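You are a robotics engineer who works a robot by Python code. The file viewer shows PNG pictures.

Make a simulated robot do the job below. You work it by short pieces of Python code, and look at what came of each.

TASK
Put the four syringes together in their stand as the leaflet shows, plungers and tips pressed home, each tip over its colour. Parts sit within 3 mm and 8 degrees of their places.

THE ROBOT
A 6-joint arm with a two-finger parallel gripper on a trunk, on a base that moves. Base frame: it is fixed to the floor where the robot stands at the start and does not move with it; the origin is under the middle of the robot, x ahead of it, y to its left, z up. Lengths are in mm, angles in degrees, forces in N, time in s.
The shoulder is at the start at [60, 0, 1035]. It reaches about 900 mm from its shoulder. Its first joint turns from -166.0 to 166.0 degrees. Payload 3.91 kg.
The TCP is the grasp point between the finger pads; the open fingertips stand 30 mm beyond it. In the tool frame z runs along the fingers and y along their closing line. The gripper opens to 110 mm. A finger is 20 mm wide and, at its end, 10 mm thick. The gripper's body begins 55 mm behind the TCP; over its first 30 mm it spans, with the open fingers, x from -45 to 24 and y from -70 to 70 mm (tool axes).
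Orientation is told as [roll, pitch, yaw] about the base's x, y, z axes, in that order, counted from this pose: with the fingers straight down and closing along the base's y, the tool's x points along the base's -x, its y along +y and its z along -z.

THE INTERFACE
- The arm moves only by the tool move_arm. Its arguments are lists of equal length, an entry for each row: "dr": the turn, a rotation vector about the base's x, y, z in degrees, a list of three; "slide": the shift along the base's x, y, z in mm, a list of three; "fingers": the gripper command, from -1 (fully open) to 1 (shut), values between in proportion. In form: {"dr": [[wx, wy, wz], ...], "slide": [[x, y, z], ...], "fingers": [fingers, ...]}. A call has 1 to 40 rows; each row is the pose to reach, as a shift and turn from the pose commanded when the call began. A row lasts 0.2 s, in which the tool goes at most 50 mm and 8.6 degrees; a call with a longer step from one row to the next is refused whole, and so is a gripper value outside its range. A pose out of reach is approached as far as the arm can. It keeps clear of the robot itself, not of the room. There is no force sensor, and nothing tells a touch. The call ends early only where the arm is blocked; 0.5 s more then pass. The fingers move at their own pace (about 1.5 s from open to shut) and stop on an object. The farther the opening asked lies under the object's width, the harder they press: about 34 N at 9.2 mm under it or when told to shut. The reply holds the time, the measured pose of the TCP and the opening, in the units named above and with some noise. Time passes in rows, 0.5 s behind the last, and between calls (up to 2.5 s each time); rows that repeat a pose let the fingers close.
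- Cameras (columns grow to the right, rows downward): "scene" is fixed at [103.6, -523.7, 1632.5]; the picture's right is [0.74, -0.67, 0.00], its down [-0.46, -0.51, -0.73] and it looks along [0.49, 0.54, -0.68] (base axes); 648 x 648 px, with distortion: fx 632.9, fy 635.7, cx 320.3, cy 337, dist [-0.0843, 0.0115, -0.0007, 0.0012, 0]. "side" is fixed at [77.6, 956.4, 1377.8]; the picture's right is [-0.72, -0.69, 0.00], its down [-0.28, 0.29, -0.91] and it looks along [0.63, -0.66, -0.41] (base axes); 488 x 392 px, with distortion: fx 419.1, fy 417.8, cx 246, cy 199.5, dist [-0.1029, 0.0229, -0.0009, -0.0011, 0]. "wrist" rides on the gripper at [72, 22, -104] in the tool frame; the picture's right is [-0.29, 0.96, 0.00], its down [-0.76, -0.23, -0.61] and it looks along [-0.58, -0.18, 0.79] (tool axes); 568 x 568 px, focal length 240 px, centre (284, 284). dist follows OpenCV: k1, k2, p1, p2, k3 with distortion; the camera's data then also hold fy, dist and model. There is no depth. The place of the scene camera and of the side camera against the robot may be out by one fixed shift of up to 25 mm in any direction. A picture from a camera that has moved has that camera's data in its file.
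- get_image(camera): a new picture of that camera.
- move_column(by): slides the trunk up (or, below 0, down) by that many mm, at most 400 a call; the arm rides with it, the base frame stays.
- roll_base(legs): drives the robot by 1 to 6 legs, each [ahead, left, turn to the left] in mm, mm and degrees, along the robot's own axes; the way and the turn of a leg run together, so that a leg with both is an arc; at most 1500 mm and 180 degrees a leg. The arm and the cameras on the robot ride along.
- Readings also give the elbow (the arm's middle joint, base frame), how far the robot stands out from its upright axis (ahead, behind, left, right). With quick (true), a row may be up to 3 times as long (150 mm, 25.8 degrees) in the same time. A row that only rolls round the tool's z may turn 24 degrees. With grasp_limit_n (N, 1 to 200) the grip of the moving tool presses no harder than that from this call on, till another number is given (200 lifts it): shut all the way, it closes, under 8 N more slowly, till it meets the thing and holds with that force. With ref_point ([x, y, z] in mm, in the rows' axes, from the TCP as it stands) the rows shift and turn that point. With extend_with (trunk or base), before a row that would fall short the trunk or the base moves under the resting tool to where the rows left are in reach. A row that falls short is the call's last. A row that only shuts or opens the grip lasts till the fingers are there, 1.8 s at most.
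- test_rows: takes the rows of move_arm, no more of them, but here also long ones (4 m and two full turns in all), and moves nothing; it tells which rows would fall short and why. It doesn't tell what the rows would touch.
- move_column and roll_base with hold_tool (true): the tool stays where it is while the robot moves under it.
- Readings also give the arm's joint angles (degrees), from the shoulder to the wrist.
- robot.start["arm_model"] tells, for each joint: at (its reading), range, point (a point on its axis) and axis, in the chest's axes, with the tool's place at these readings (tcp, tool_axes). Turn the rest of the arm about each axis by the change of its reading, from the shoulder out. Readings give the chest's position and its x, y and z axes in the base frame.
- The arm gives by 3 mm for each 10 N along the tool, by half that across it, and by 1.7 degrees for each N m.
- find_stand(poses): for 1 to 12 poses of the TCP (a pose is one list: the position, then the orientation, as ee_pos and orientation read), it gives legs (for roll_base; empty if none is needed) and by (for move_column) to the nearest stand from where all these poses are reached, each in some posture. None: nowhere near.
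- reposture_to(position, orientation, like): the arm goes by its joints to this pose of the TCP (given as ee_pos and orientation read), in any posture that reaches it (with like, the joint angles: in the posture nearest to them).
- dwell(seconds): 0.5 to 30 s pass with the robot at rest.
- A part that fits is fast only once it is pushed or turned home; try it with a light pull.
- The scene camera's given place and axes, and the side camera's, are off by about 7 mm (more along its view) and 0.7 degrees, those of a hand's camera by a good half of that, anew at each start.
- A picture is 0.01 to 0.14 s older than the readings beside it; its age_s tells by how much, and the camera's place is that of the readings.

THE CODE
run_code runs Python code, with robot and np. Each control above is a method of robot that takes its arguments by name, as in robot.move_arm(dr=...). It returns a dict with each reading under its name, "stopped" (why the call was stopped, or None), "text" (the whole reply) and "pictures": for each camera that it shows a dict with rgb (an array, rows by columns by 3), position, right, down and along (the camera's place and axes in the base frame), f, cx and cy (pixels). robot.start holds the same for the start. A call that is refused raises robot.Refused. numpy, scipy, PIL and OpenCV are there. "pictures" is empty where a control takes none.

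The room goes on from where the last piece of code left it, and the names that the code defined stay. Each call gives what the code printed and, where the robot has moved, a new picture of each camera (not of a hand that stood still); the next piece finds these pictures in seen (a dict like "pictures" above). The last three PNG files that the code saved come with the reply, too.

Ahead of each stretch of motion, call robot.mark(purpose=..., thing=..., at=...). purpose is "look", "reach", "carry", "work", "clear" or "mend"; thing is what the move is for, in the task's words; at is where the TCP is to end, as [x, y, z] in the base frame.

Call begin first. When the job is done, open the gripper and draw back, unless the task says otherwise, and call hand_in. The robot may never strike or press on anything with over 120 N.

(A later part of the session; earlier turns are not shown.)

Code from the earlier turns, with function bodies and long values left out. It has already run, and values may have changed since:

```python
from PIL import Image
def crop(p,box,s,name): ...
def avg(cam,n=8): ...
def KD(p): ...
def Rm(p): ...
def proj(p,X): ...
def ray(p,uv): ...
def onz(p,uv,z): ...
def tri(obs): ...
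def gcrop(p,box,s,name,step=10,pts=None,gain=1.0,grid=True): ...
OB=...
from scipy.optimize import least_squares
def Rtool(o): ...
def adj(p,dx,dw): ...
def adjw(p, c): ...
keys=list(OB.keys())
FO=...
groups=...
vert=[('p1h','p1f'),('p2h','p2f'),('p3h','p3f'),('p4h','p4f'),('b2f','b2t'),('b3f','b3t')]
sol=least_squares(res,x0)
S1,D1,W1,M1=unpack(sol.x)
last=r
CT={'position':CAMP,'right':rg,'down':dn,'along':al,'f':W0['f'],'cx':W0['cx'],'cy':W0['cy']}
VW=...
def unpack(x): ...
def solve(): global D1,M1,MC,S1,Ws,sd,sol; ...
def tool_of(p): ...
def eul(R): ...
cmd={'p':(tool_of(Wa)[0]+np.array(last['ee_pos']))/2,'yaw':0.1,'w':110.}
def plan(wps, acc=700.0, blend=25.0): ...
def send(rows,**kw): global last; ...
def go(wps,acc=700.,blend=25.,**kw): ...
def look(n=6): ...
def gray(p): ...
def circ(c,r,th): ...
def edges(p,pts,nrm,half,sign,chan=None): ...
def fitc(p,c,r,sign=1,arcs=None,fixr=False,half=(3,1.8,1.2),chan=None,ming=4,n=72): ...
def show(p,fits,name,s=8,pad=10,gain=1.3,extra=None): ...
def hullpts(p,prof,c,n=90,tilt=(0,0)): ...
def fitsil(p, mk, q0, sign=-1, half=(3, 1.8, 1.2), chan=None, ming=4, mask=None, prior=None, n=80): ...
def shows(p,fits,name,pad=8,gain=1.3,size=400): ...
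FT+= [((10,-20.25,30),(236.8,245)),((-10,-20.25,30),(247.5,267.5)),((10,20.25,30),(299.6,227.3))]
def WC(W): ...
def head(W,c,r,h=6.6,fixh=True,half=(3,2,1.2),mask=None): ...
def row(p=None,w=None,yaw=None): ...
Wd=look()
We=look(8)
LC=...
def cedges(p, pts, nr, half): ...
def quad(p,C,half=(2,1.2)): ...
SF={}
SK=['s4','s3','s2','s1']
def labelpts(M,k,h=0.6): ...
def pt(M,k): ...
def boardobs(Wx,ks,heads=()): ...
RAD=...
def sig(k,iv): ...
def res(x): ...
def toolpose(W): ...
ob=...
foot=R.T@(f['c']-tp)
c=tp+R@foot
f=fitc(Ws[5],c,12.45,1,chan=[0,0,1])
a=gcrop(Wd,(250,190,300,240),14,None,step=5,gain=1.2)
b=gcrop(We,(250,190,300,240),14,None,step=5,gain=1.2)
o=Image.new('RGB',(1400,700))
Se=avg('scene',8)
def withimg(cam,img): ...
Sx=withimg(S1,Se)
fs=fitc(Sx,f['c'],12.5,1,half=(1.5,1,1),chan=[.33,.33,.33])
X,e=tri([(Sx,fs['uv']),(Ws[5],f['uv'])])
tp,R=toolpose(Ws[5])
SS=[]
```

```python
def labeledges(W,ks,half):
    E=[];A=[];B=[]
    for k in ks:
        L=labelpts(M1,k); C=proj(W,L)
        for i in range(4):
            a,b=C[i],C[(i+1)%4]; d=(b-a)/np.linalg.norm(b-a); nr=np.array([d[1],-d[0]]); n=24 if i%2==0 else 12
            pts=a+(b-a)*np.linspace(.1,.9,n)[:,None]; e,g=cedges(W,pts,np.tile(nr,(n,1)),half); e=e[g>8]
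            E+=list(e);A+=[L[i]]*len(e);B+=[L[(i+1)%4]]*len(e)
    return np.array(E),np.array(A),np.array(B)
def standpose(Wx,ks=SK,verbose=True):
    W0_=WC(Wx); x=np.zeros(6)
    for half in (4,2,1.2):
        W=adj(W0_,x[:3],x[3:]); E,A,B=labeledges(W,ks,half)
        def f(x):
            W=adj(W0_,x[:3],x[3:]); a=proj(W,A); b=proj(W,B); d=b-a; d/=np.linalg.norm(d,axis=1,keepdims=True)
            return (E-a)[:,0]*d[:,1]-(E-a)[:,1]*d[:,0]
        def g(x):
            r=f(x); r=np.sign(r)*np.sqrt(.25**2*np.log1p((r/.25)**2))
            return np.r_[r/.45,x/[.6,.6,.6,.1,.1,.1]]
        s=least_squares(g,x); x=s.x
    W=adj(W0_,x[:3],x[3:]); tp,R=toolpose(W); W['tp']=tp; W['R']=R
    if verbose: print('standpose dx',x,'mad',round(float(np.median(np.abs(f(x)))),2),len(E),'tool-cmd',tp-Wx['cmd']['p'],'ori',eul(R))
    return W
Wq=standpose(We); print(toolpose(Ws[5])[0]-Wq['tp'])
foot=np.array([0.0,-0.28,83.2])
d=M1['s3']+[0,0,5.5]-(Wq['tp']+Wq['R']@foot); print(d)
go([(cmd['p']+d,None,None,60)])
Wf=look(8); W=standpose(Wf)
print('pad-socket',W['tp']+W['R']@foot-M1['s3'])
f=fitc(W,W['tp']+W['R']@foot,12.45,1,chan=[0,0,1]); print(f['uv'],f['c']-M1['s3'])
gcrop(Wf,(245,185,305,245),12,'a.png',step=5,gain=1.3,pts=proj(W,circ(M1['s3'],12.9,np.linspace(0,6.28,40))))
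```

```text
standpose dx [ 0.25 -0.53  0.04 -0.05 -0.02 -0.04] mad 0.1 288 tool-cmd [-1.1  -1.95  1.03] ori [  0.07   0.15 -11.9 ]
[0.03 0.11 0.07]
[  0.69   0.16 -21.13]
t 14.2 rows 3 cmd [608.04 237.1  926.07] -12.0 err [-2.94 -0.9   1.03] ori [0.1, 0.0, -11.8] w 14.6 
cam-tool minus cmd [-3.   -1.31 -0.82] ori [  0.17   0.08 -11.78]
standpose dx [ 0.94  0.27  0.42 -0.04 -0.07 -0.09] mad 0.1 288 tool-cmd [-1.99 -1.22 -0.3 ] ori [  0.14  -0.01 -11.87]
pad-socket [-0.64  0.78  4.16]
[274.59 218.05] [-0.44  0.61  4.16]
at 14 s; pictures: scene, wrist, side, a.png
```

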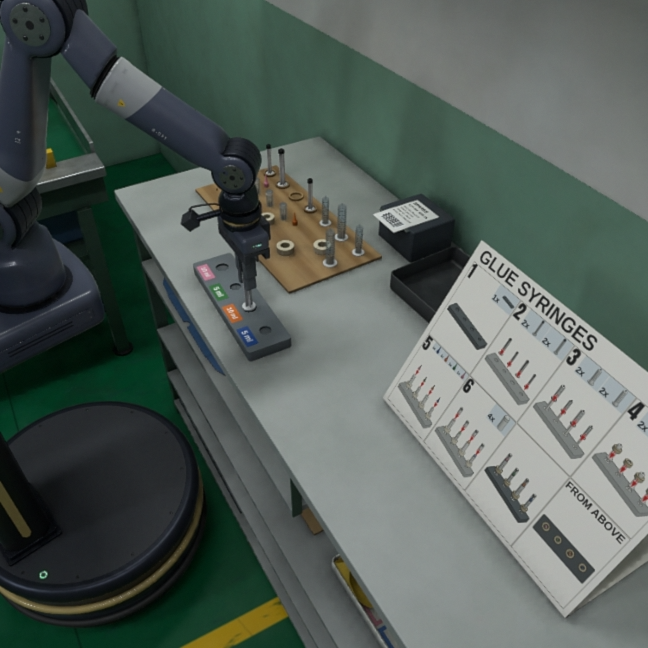

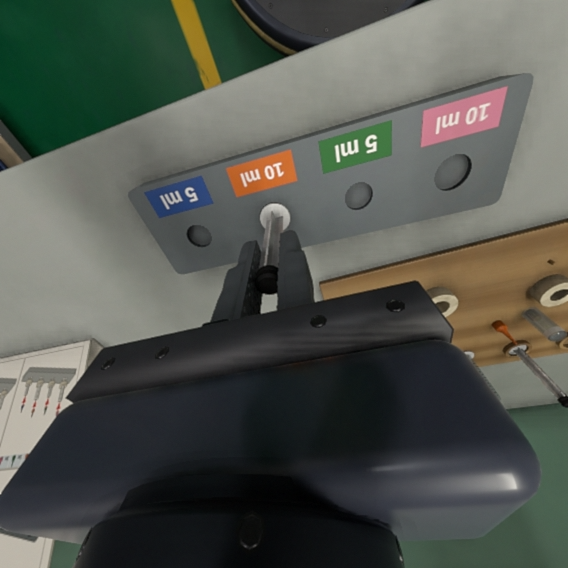

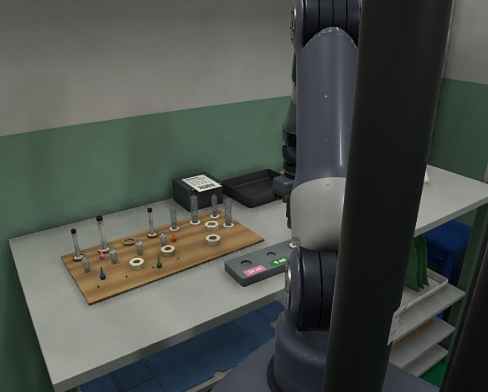

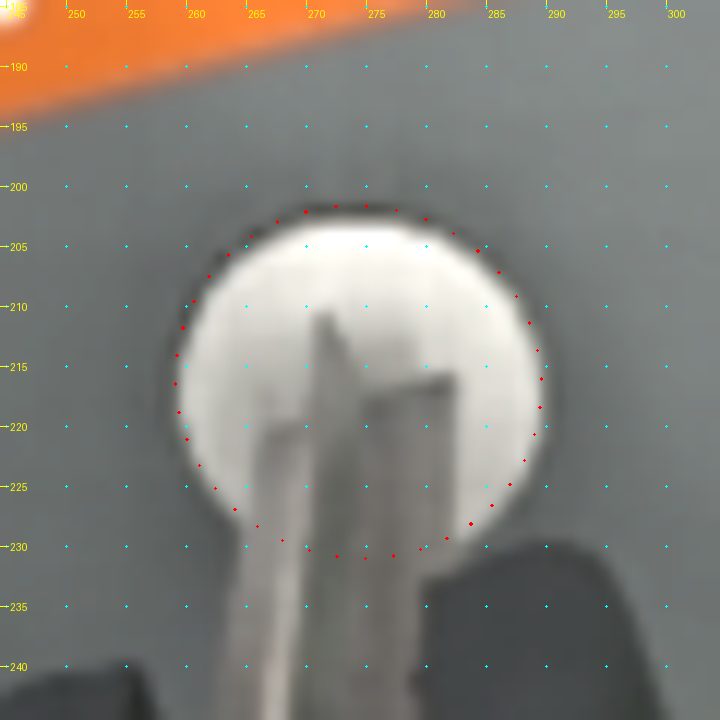

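```python
send([row(cmd['p']+[0.55,-0.7,-0.5])])
Wg=look(8); W=standpose(Wg)
f=fitc(W,W['tp']+W['R']@foot,12.45,1,chan=[0,0,1]); print('pad-socket',W['tp']+W['R']@foot-M1['s3'],f['uv'],f['c']-M1['s3'])
print(last['text'])
```

```text
t 14.9 rows 1 cmd [608.59 236.4  925.57] -12.0 err [-0.79 -1.9  -0.47] ori [0.1, 0.0, -11.8] w 14.6 
cam-tool minus cmd [-2.67 -1.33 -0.86] ori [  0.14   0.19 -11.79]
standpose dx [ 0.84  0.42  0.16 -0.02 -0.06 -0.09] mad 0.1 288 tool-cmd [-1.78 -1.05 -0.63] ori [  0.13   0.13 -11.88]
pad-socket [-0.08  0.28  3.33] [274.55 217.95] [0.04 0.12 3.33]
t: 14.9
ee_pos: [607.8, 234.5, 925.1]
orientation: [0.1, 0.0, -11.8]
gripper_width: 14.6
joint angles: [47.2, 33.7, 0.0, 92.8, 0.1, 53.5, -35.2]
elbow: [433.6, 422.9, 1355.0]
joints allow a turn about the tool's z of: [200.0, -130.0]
trunk travel left (down, up): [-475.0, 115.0]
robot x, y, heading: [257.2, 550.4, 0.0]
stands out: [410.0, 296.0, 296.0, 375.0]
chest position: [255.4, 548.5, 1034.4]
chest axes: [[1.0, 0.0016, -0.0004], [-0.0016, 1.0, 0.0003], [0.0004, -0.0003, 1.0]]
at 15 s; pictures: scene, wrist, side
```

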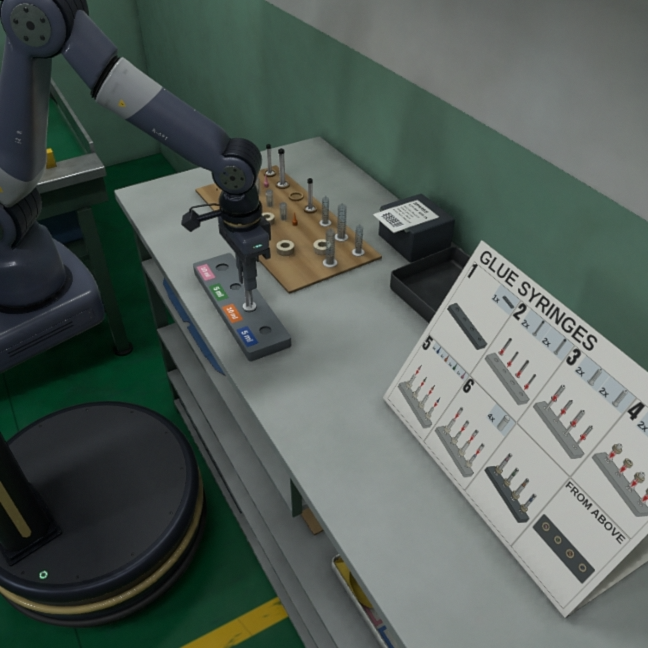

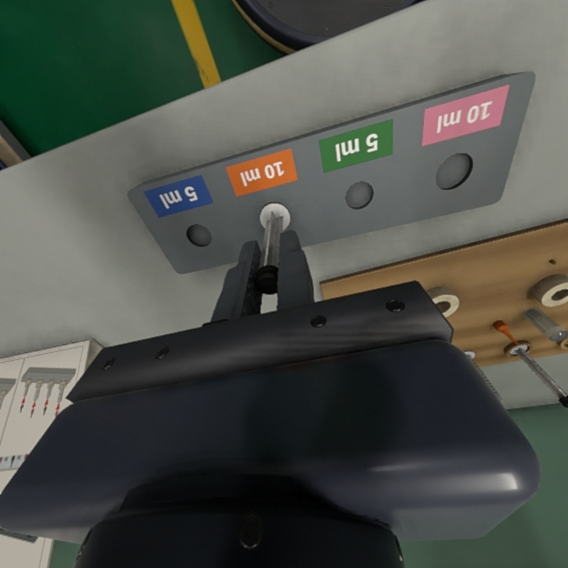

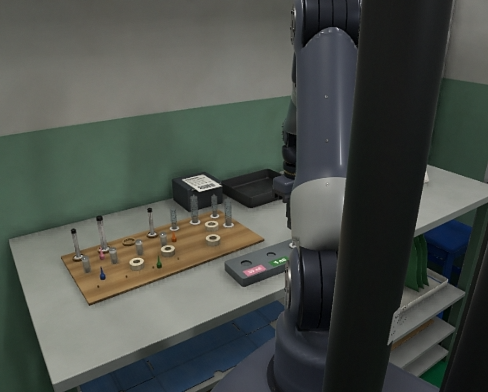

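```python
robot.mark(purpose='work',thing='10 ml plunger',at=[606.7,235.0,918])
go([(cmd['p']+[0,-0.15,-8],None,None,14)])
Wh=look(8); W=standpose(Wh)
f=fitc(W,W['tp']+W['R']@foot,12.45,1,chan=[0,0,1]); print('pad-socket',W['tp']+W['R']@foot-M1['s3'],f['uv'],f['c']-M1['s3'])
a=gcrop(Wh,(245,185,305,245),11,None,step=5,gain=1.3,pts=proj(W,circ(M1['s3'],12.9,np.linspace(0,6.28,40))))
b=gcrop(avg('scene',6),(220,270,280,330),11,None,gain=1.3)
def side_by(ims,name):
    o=Image.new('RGB',(sum(i.width for i in ims),max(i.height for i in ims))); x=0
    for i in ims: o.paste(i,(x,0)); x+=i.width
    o.save(name)
side_by([a,b],'a.png')
```

```text
t 15.9 rows 4 cmd [608.59 236.25 917.57] -12.0 err [-2.09 -1.75  3.63] ori [0.0, 0.1, -11.8] w 14.6 
cam-tool minus cmd [-1.33 -2.22  2.56] ori [  0.     0.3  -11.82]
standpose dx [-0.03  1.05 -0.19  0.06  0.02 -0.04] mad 0.1 288 tool-cmd [-1.43 -1.09  2.3 ] ori [  0.06   0.33 -11.87]
pad-socket [-0.03  0.05 -1.73] [274.52 218.27] [ 0.3  -0.29 -1.73]
at 16 s; pictures: scene, wrist, side, a.png
```

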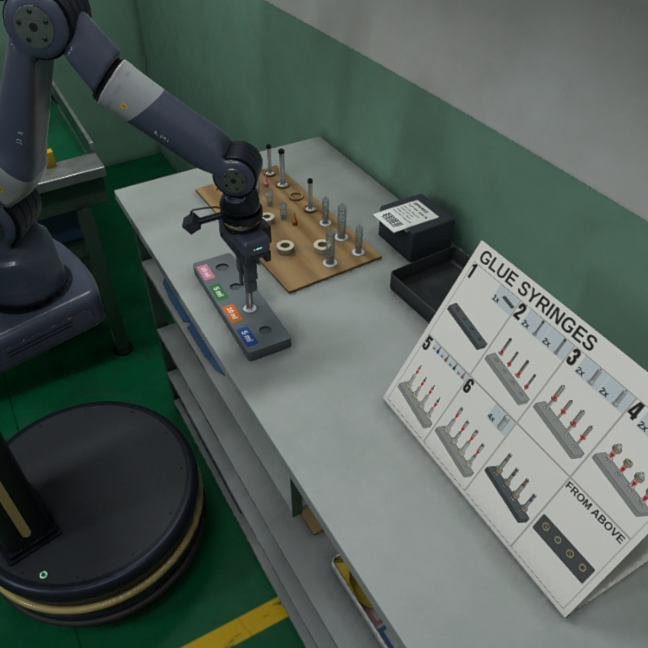

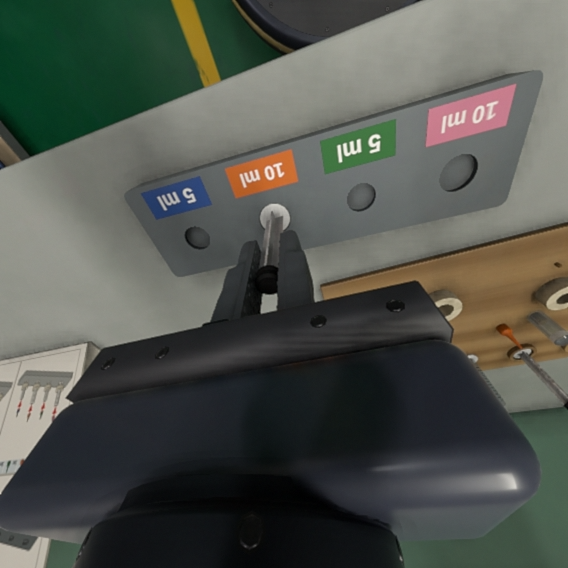

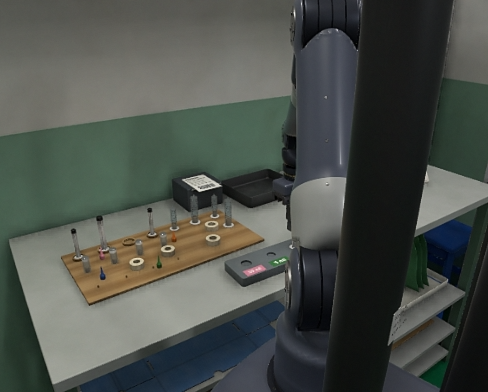

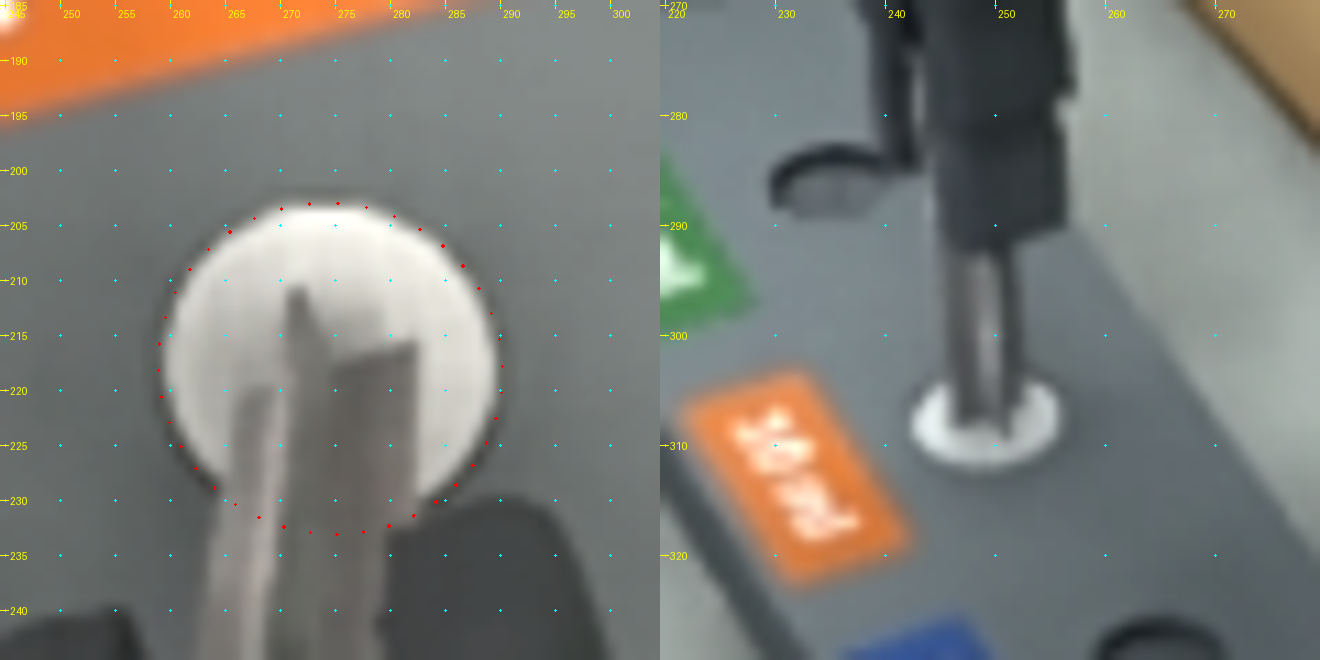

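```python
EB=np.array([-1.3,-2.2,0.8])   # usual tool-minus-command at the board
def fl(v): return [float(x) for x in v]
def release(w,up,thing,rise):
    robot.mark(purpose='clear',thing=thing,at=fl(cmd['p']+[0,0,up+rise]))
    send([row(cmd['p']+[0,0,up]),row(cmd['p']+[0,0,up],w)])
def transit(tgt,zc,w=None,yaw=None,rise=None,slow=45,vdown=110,v=230,vup=150):
    p0=cmd['p'].copy(); wps=[]
    if rise: wps.append((p0+[0,0,rise[0]],None,None,rise[1]))
    wps+=[([p0[0],p0[1],zc[0]],None,None,vup),([tgt[0],tgt[1],zc[1]],yaw,w,v),(tgt,None,None,vdown)]
    return go(wps,blend=28)
def boardpose(Wx,ks,heads=(),verbose=True):
    ob=boardobs(Wx,ks,heads); W0_=WC(Wx); X=np.array([M1[k] for k in ob]); U=np.array(list(ob.values()))
    def g(x):
        r=(proj(adj(W0_,x[:3],x[3:]),X)-U).ravel(); r=np.sign(r)*np.sqrt(.3**2*np.log1p((r/.3)**2))
        return np.r_[r/.15,x/[.6,.6,.6,.1,.1,.1]]
    s=least_squares(g,np.zeros(6)); W=adj(W0_,s.x[:3],s.x[3:]); tp,R=toolpose(W); W['tp']=tp; W['R']=R; W['ob']=ob
    if verbose: print('boardpose dx',s.x,'res',np.abs(proj(W,X)-U).max(1),'tool-cmd',tp-Wx['cmd']['p'],'ori',eul(R))
    return W
release(30,2.3,'10 ml plunger',60)
tgt=np.r_[M1['p4h'][:2],895.4]
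robot.mark(purpose='reach',thing='5 ml plunger',at=fl(tgt))
transit(tgt-EB,(992,965),w=28)
Wi=look(); W=boardpose(Wi,['p2f','p4f','b1f','b2f','b3f','r4','r2'],['p2h','p4h'])
print('head in tool',W['R'].T@(M1['p4h']-W['tp']))
```

```text
t 16.6 rows 2 cmd [608.59 236.25 919.87] -12.0 err [-0.29 -0.75  0.33] ori [0.0, 0.3, -12.0] w 30.6 
t 19.9 rows 14 cmd [928.25 430.03 894.6 ] -12.0 err [-1.15 -0.83  1.3 ] ori [-0.1, 0.1, -12.0] w 28.1 
cam-tool minus cmd [-1.17 -1.46  1.2 ] ori [ -0.11   0.27 -11.96]
boardpose dx [ 0.09  0.4  -0.81  0.01 -0.01 -0.03] res [0.3  0.11 0.06 0.04 0.11 0.04 0.17 0.03 0.07] tool-cmd [-1.09 -1.08  0.41] ori [ -0.09   0.26 -11.99]
head in tool [-0.01 -1.15 -3.69]
at 20 s; pictures: scene, wrist, side
```

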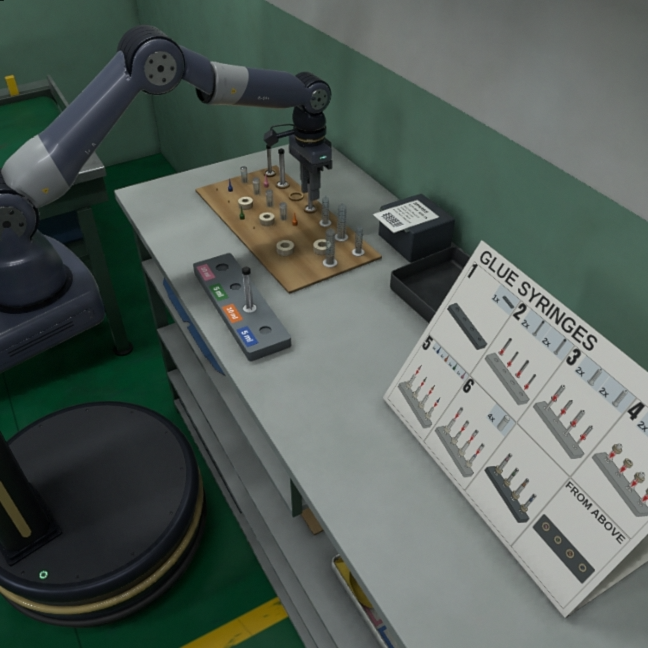

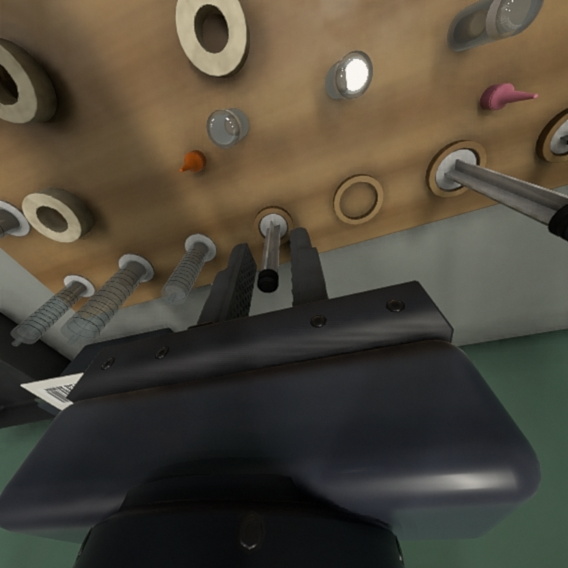

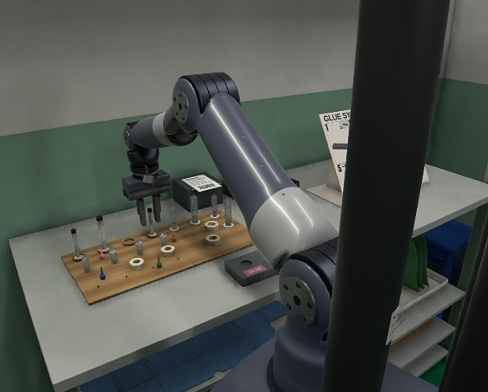

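```python
YC=-0.35
def grip(W,X,wpre,N=20,dz=0,fixx=False):
    q=W['R'].T@(X-W['tp']); p=cmd['p']+W['R']@np.array([q[0] if fixx else 0,q[1]-YC,0])+[0,0,dz]
    return send([row(p,wpre),row(p,0)],grasp_limit_n=N)
VW.append((Wi,{k:v for k,v in W['ob'].items() if k not in('p2h','p2f')}))
grip(W,M1['p4h'],21)
Wj=look(); W=boardpose(Wj,['b1f','b2f','b3f','r4','r2'])
foot=W['R'].T@(np.r_[M1['p4h'][:2],827.2]-W['tp']); print('foot',foot)
ES=np.array([-1.5,-1.2,0.0])
assert 9.5<last['gripper_width']<12.5
tgt=M1['s4']+[0,0,6.5+foot[2]]
robot.mark(purpose='carry',thing='5 ml plunger',at=fl(tgt-[0,0,8]))
transit(tgt-ES,(965,950),rise=(12,50),vdown=80)
Wk=look(8); W=standpose(Wk)
def padcheck(W,foot,s):
    c=W['tp']+W['R']@foot; f=fitc(W,c,RAD[s]-.45,1,chan=[0,0,1]); print('pad-socket model',c-M1[s],'seen',f['c']-M1[s],'r',round(f['r'],2),f['uv'])
    u,v=np.round(f['uv']).astype(int)
    a=gcrop(W,(u-30,v-30,u+30,v+30),9,None,step=10,gain=1.3,pts=proj(W,circ(M1[s],RAD[s],np.linspace(0,6.28,40))))
    u,v=np.round(proj(S1,M1[s])[0]).astype(int); b=gcrop(avg('scene',4),(u-30,v-45,u+30,v+15),9,None,gain=1.3); side_by([a,b],'a.png')
    return f['c']-M1[s]
d=padcheck(W,foot,'s4')
```

```text
t 21.5 rows 2 cmd [928.09 429.25 894.6 ] -12.0 err [-0.09 -0.05  0.5 ] ori [0.2, 0.1, -11.9] w 10.8 
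cam-tool minus cmd [-1.89 -0.28  0.93] ori [  0.23   0.22 -11.95]
boardpose dx [ 0.43 -0.89 -0.64 -0.02 -0.04 -0.06] res [0.1  0.09 0.05 0.03 0.03] tool-cmd [-1.43 -1.27  0.34] ori [  0.23   0.19 -12.01]
foot [-0.54 -0.35 67.74]
t 25.1 rows 15 cmd [591.09 168.34 912.64] -12.0 err [-1.89 -0.84 -0.84] ori [-0.2, 0.1, -11.9] w 10.8 
cam-tool minus cmd [-2.86 -0.78 -1.24] ori [ -0.12   0.2  -11.74]
standpose dx [ 0.8   0.08 -0.16 -0.05 -0.04 -0.04] mad 0.1 226 tool-cmd [-2.01 -0.83 -1.32] ori [ -0.16   0.15 -11.78]
pad-socket model [-0.26 -0.23  5.18] seen [-0.52 -0.41  5.18] r 10.67 [273.75 225.93]
at 25 s; pictures: scene, wrist, side, a.png
```

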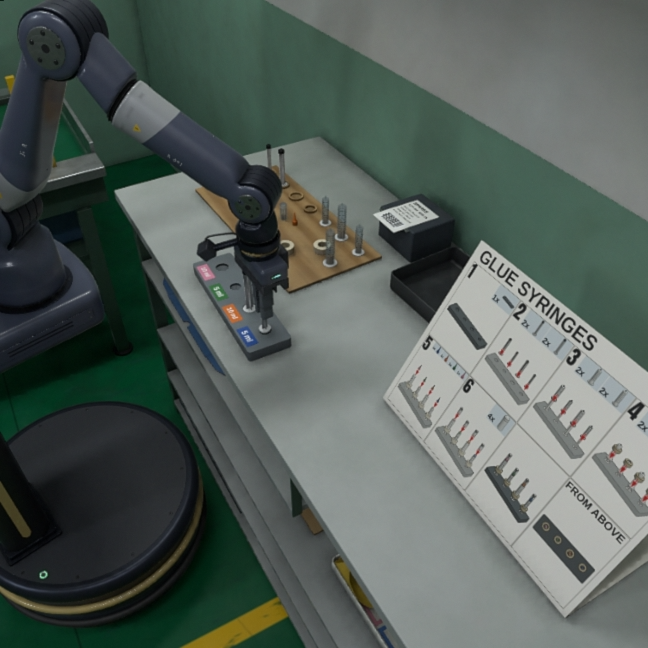

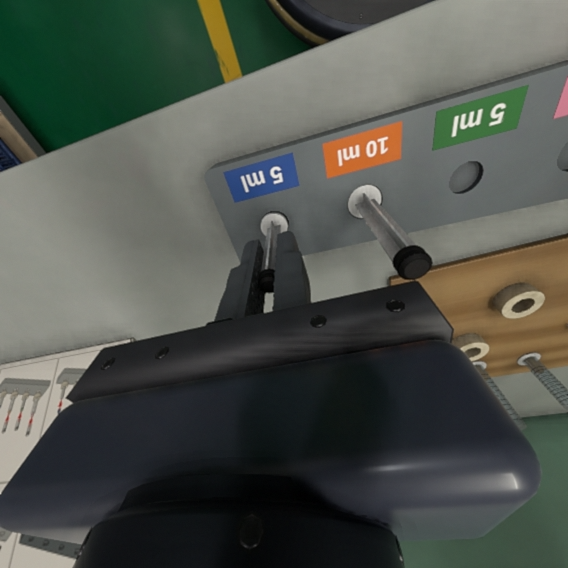

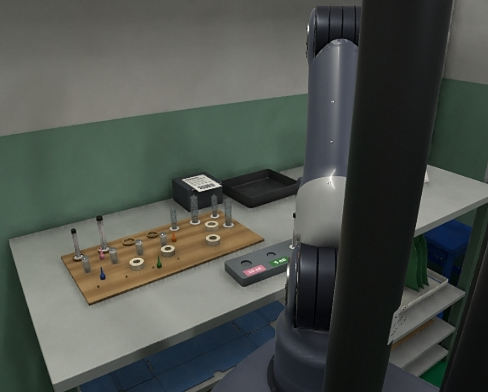

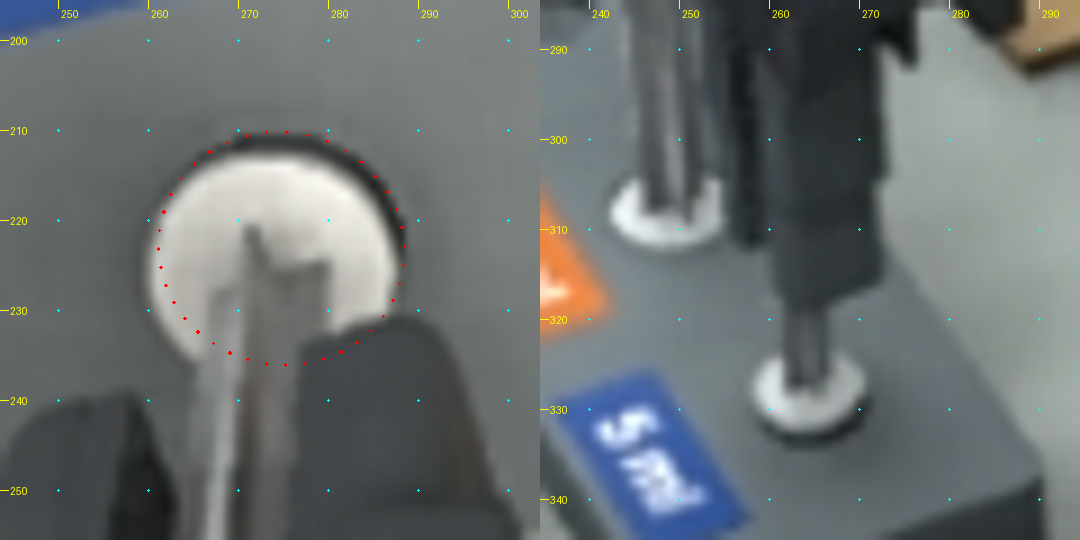

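```python
def seat(d,depth,thing,pre=1.2,v=14):
    p=cmd['p']+[-d[0],-d[1],0]
    robot.mark(purpose='work',thing=thing,at=fl(p-[0,0,depth]))
    rows=[row(p-[0,0,pre*.5]),row(p-[0,0,pre])]
    n=max(1,int(np.ceil((depth-pre)/(v*.2))))
    rows+=[row(p-[0,0,pre+(depth-pre)*(i+1)/n]) for i in range(n)]
    return send(rows)
seat([-0.35,-0.3],9.3,'5 ml plunger')
Wl=look(); W=standpose(Wl); d=padcheck(W,foot,'s4')
```

```text
t 26.4 rows 5 cmd [591.44 168.64 903.34] -12.0 err [-1.14 -1.24  0.26] ori [-0.1, 0.1, -12.2] w 10.8 
cam-tool minus cmd [-1.1  -2.27  0.84] ori [ -0.06   0.35 -11.97]
standpose dx [-0.18  1.14 -0.37  0.02  0.05  0.01] mad 0.09 216 tool-cmd [-1.37 -1.09  0.4 ] ori [ -0.05   0.41 -11.96]
pad-socket model [ 0.46  0.   -2.4 ] seen [ 0.49 -0.43 -2.4 ] r 10.45 [273.62 226.41]
at 26 s; pictures: scene, wrist, side, a.png
```

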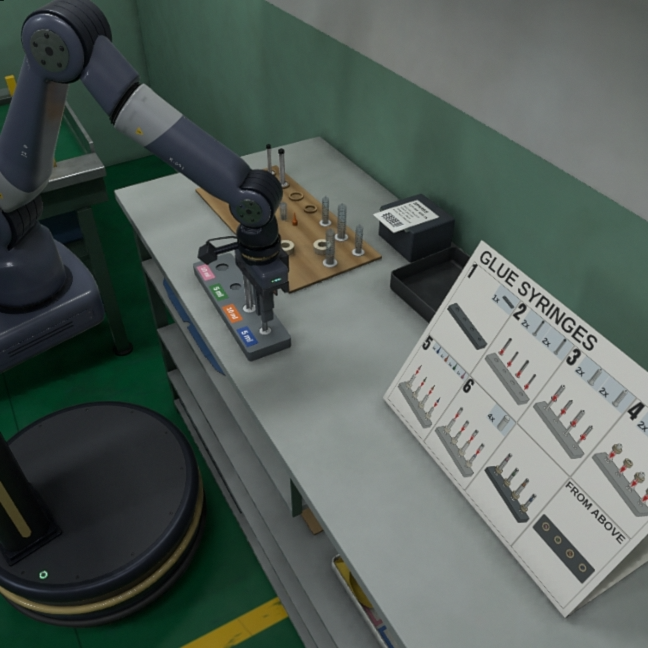

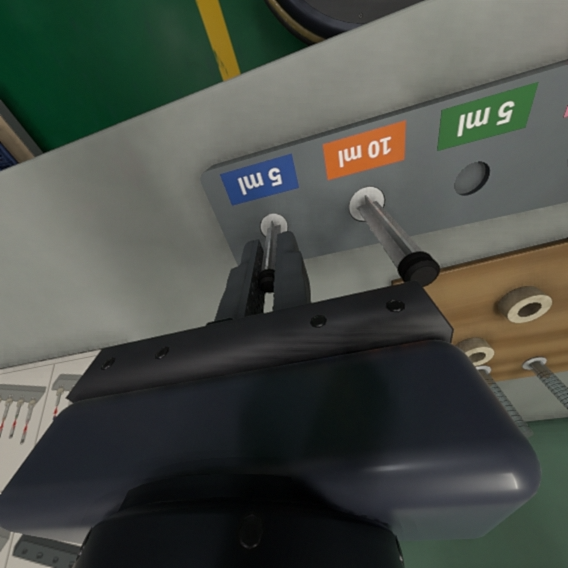

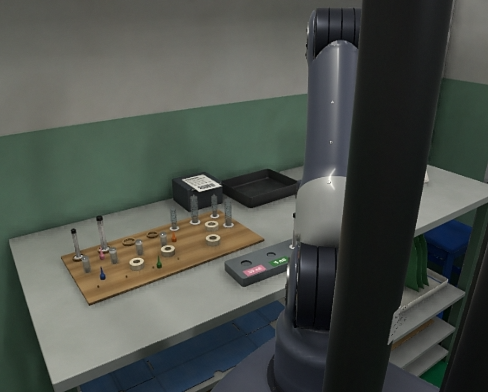

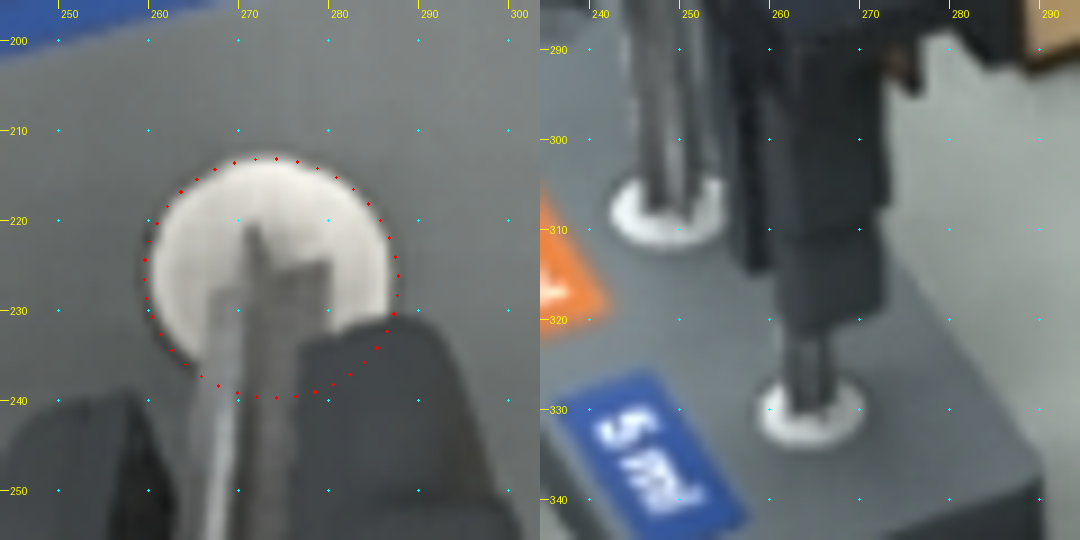

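```python
release(28,1.2,'5 ml plunger',70)
tgt=np.r_[M1['p1h'][:2],895.4]; EB=np.array([-1.2,-1.7,0.6])
robot.mark(purpose='reach',thing='5 ml plunger',at=fl(tgt))
transit(tgt-EB,(990,975),w=28)
Wm=look(); W=boardpose(Wm,['p1f','p2f','b1f','r1'],['p1h','p2h'])
f=head(W,M1['p1h'],5.6); X=np.r_[f['q'][:2],M1['p1h'][2]]
print('head in tool',W['R'].T@(X-W['tp']))
```

```text
t 27.4 rows 2 cmd [591.44 168.64 904.54] -12.0 err [-1.44 -1.34 -1.04] ori [0.0, 0.2, -12.2] w 27.8 
t 32.4 rows 20 cmd [963.53 621.49 894.8 ] -12.0 err [-2.03 -0.29  1.5 ] ori [-0.1, 0.2, -12.2] w 27.8 
cam-tool minus cmd [-1.6  -2.82  0.04] ori [  0.     0.37 -11.99]
boardpose dx [-0.69  1.01  0.15  0.02  0.    0.03] res [0.21 0.12 0.94 0.26 0.09 0.21] tool-cmd [-2.28 -1.75  0.17] ori [  0.02   0.38 -11.96]
head in tool [-1.05  0.21 -3.75]
at 32 s; pictures: scene, wrist, side
```

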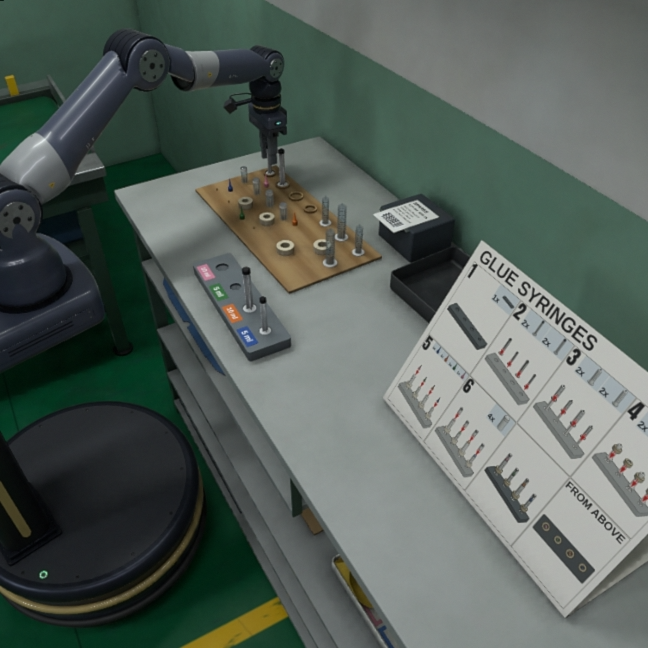

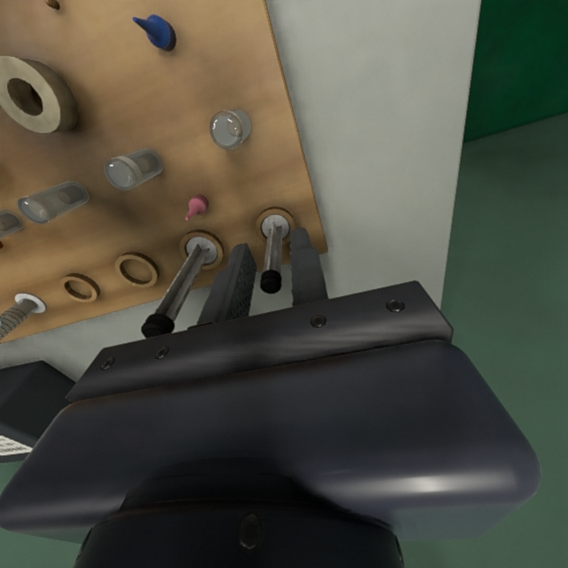

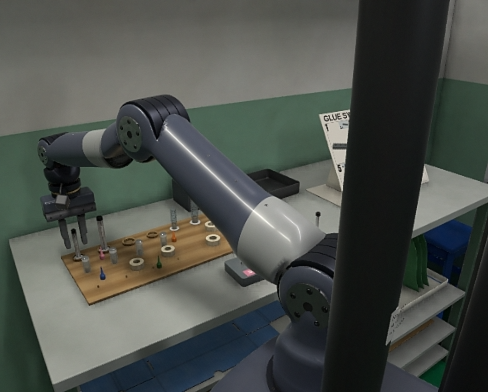

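```python
grip(W,X,21,fixx=True)
Wn=look(); W=boardpose(Wn,['p2f','r1'],['p2h'])
foot=W['R'].T@(np.r_[X[:2],827.2]-W['tp']); print('foot',foot)
ES=np.array([-1.8,-1.0,-0.6])
assert 9.5<last['gripper_width']<12.5
tgt=M1['s2']+[0,0,6+foot[2]]
robot.mark(purpose='carry',thing='5 ml plunger',at=fl(tgt-[0,0,8]))
transit(tgt-ES,(968,950),rise=(12,50),vdown=80)
Wo=look(8); W=standpose(Wo); d=padcheck(W,foot,'s2')
```

```text
t 33.9 rows 2 cmd [964.68 621.81 894.79] -12.0 err [-1.18 -1.51  1.71] ori [0.0, 0.2, -12.2] w 10.8 
cam-tool minus cmd [-2.14 -1.93  1.51] ori [  0.05   0.39 -11.96]
boardpose dx [-0.01 -0.33 -1.27  0.1  -0.05  0.05] res [0.13 0.06 0.07] tool-cmd [-2.01 -2.    0.22] ori [  0.16   0.35 -11.91]
foot [-0.13 -0.35 67.82]
t 37.7 rows 16 cmd [625.62 303.88 912.82] -12.0 err [ 0.58 -2.38  0.28] ori [-0.2, 0.1, -12.0] w 10.8 
cam-tool minus cmd [-1.4  -3.07 -1.06] ori [ -0.17   0.33 -11.85]
standpose dx [ 1.07  1.47  0.91 -0.   -0.07 -0.  ] mad 0.1 288 tool-cmd [-0.21 -1.61 -0.08] ori [ -0.16   0.26 -11.85]
pad-socket model [ 1.3  -1.1   6.52] seen [ 0.76 -1.4   6.52] r 10.72 [273.24 225.17]
at 38 s; pictures: scene, wrist, side, a.png
```

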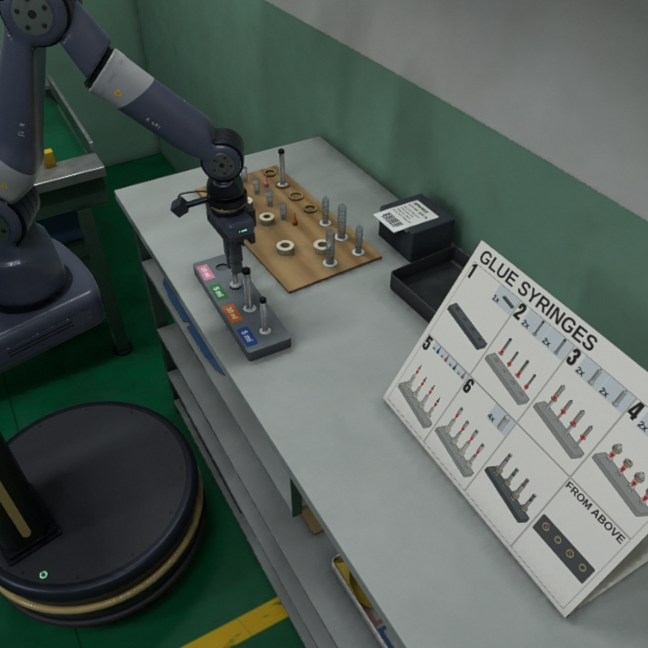

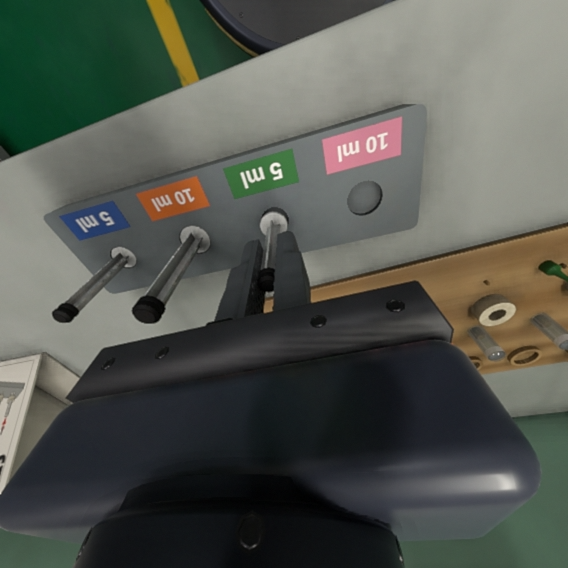

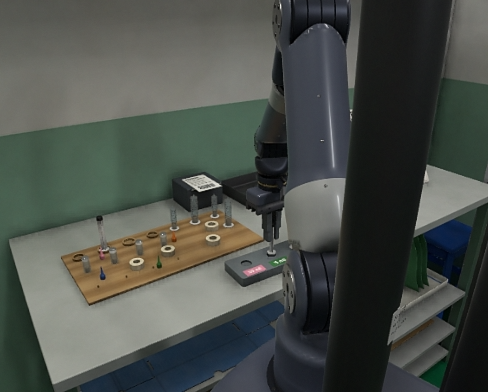

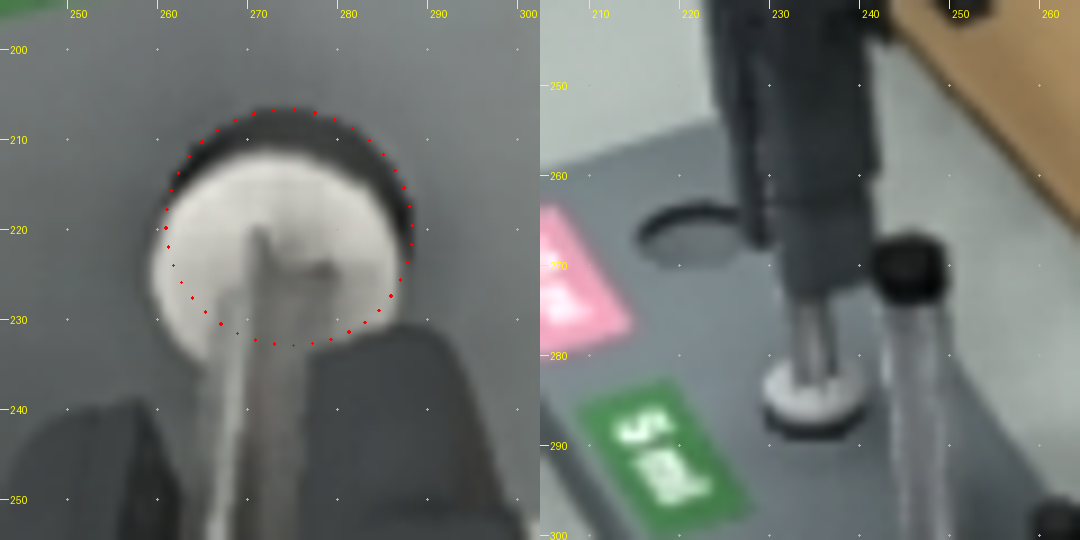

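```python
send([row(cmd['p']+[-0.5,1.05,-2.3])])
Wo=look(8); W=standpose(Wo); d=padcheck(W,foot,'s2')
```

```text
t 38.6 rows 1 cmd [625.12 304.93 910.52] -12.0 err [-1.12 -0.93  0.48] ori [0.1, 0.1, -11.9] w 10.8 
cam-tool minus cmd [-1.25 -2.38  0.74] ori [  0.07   0.26 -11.81]
standpose dx [ 1.09  0.98 -0.42 -0.04 -0.04 -0.01] mad 0.1 288 tool-cmd [-0.09 -1.49  0.39] ori [  0.04   0.21 -11.82]
pad-socket model [1.04 0.29 4.69] seen [0.38 0.   4.69] r 10.68 [273.19 225.06]
at 39 s; pictures: scene, wrist, side, a.png
```

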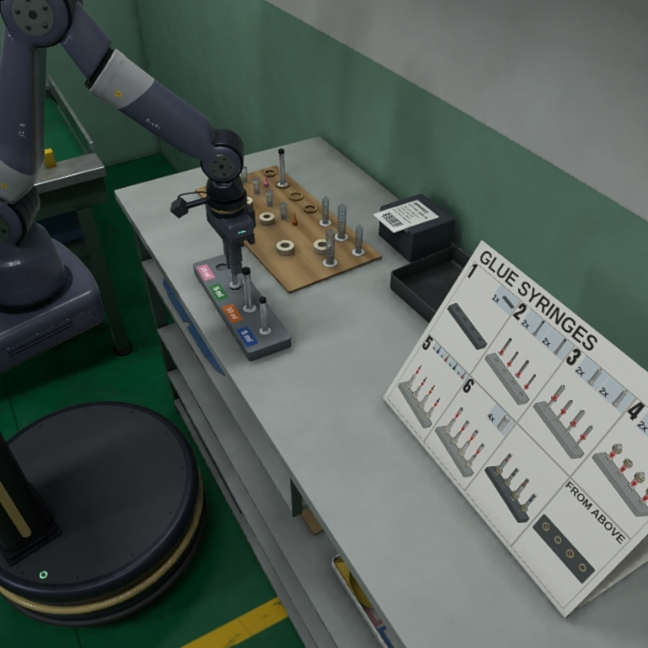

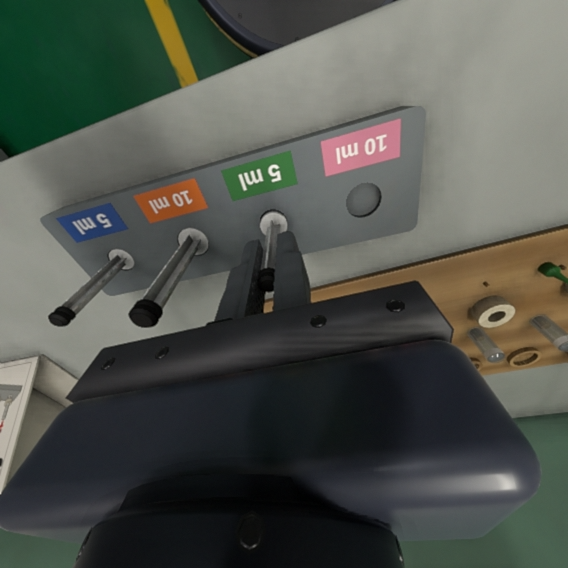

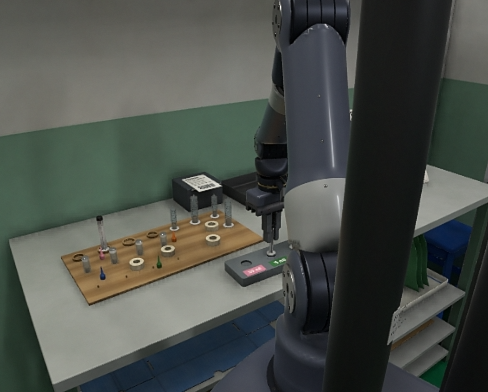

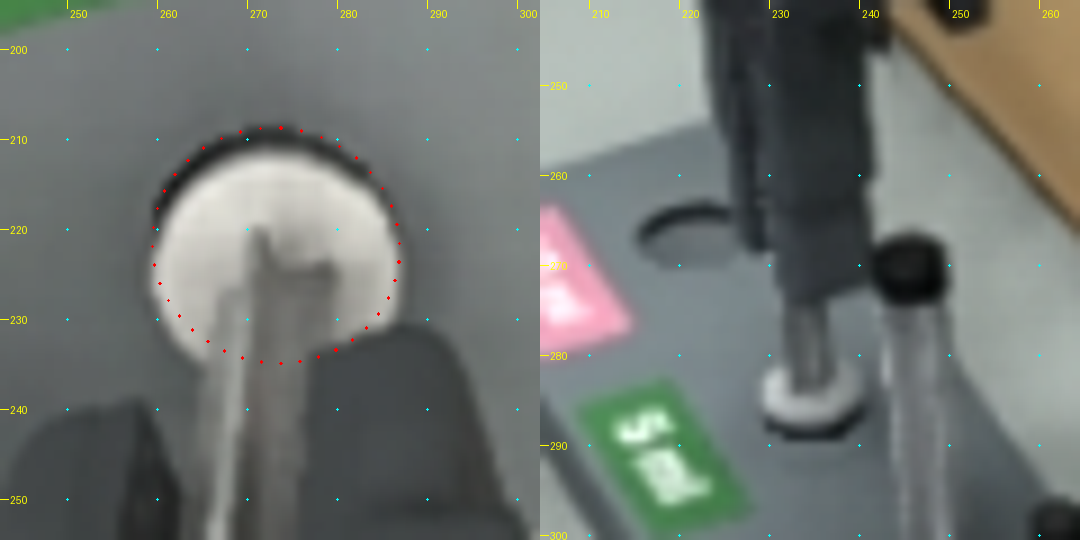

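```python
seat([0.5,0.05],8.8,'5 ml plunger')
Wp=look(); W=standpose(Wp); d=padcheck(W,foot,'s2')
```

```text
t 39.9 rows 5 cmd [624.62 304.88 901.72] -12.0 err [-0.12 -2.48  1.28] ori [0.2, 0.0, -11.9] w 10.8 
cam-tool minus cmd [-1.07 -2.2   2.17] ori [  0.17   0.12 -11.81]
standpose dx [ 0.49  0.06  0.19 -0.   -0.04 -0.04] mad 0.1 288 tool-cmd [-0.53 -2.18  2.4 ] ori [  0.18   0.08 -11.85]
pad-socket model [ 0.28 -0.32 -2.1 ] seen [ 0.13 -0.7  -2.1 ] r 10.45 [273.43 225.66]
at 40 s; pictures: scene, wrist, side, a.png
```

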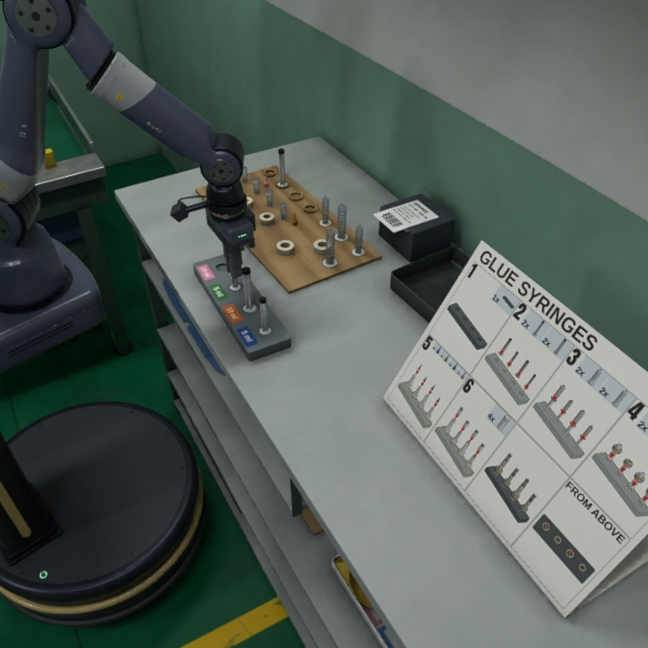

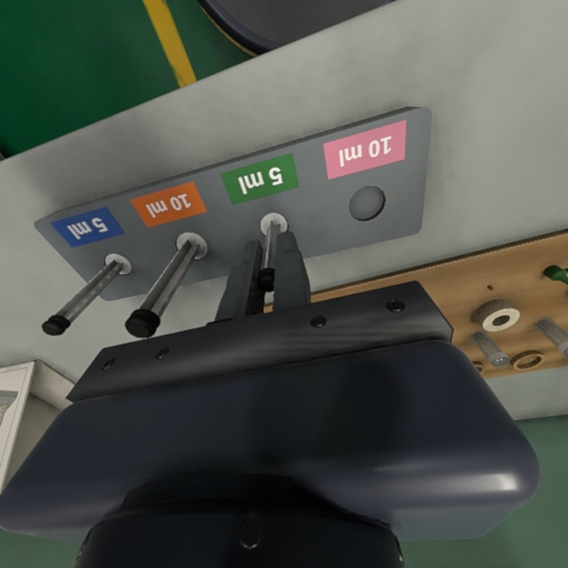

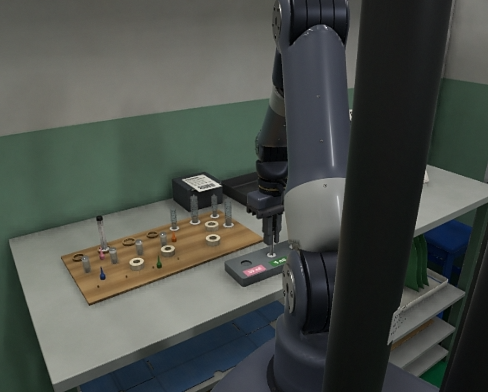

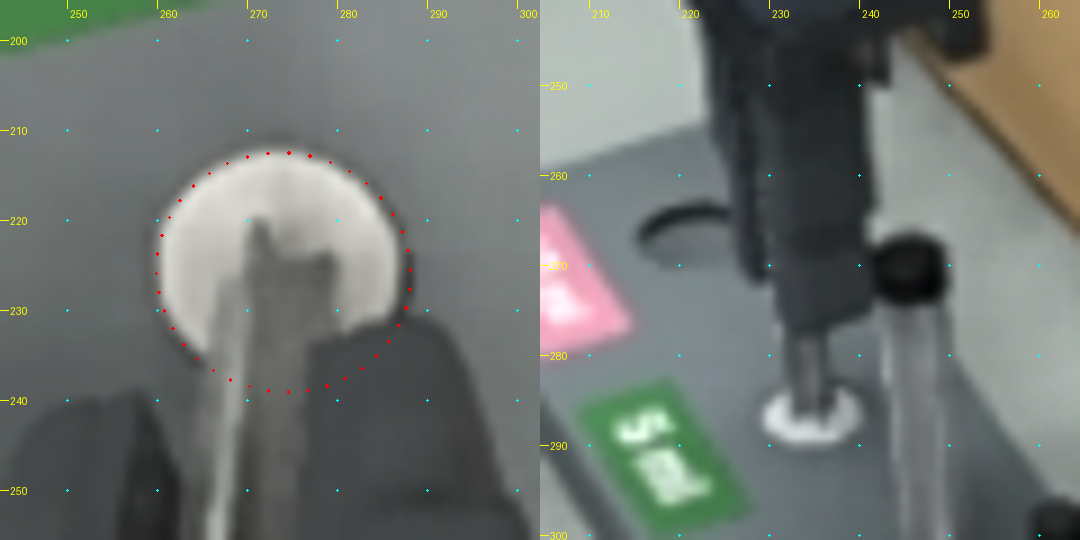

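```python
release(28,1.8,'5 ml plunger',70)
tgt=np.r_[M1['p2h'][:2],910.4]; EB=np.array([-1.6,-1.7,0.4])
robot.mark(purpose='reach',thing='10 ml plunger',at=fl(tgt))
transit(tgt-EB,(975,975),w=30)
Wq=look(); W=boardpose(Wq,['p2f','b1f','b2f','r2'],['p2h'])
f=head(W,M1['p2h'],7.4); X=np.r_[f['q'][:2],M1['p2h'][2]]
print('head in tool',W['R'].T@(X-W['tp']))
```

```text
t 41.1 rows 2 cmd [624.62 304.88 903.52] -12.0 err [-0.52 -1.68  0.38] ori [0.2, 0.0, -11.9] w 27.8 
t 45.3 rows 15 cmd [952.16 557.48 910.  ] -12.0 err [-0.96 -4.38  0.5 ] ori [0.0, 0.0, -12.0] w 29.9 
cam-tool minus cmd [-1.27 -3.41  0.66] ori [  0.09   0.16 -11.89]
boardpose dx [-0.04 -0.36 -0.35 -0.03 -0.02 -0.06] res [0.05 0.08 0.01 0.05 0.02] tool-cmd [-1.32 -3.89  0.35] ori [  0.07   0.14 -11.95]
head in tool [ 0.73  2.1  -3.39]
at 45 s; pictures: scene, wrist, side
```

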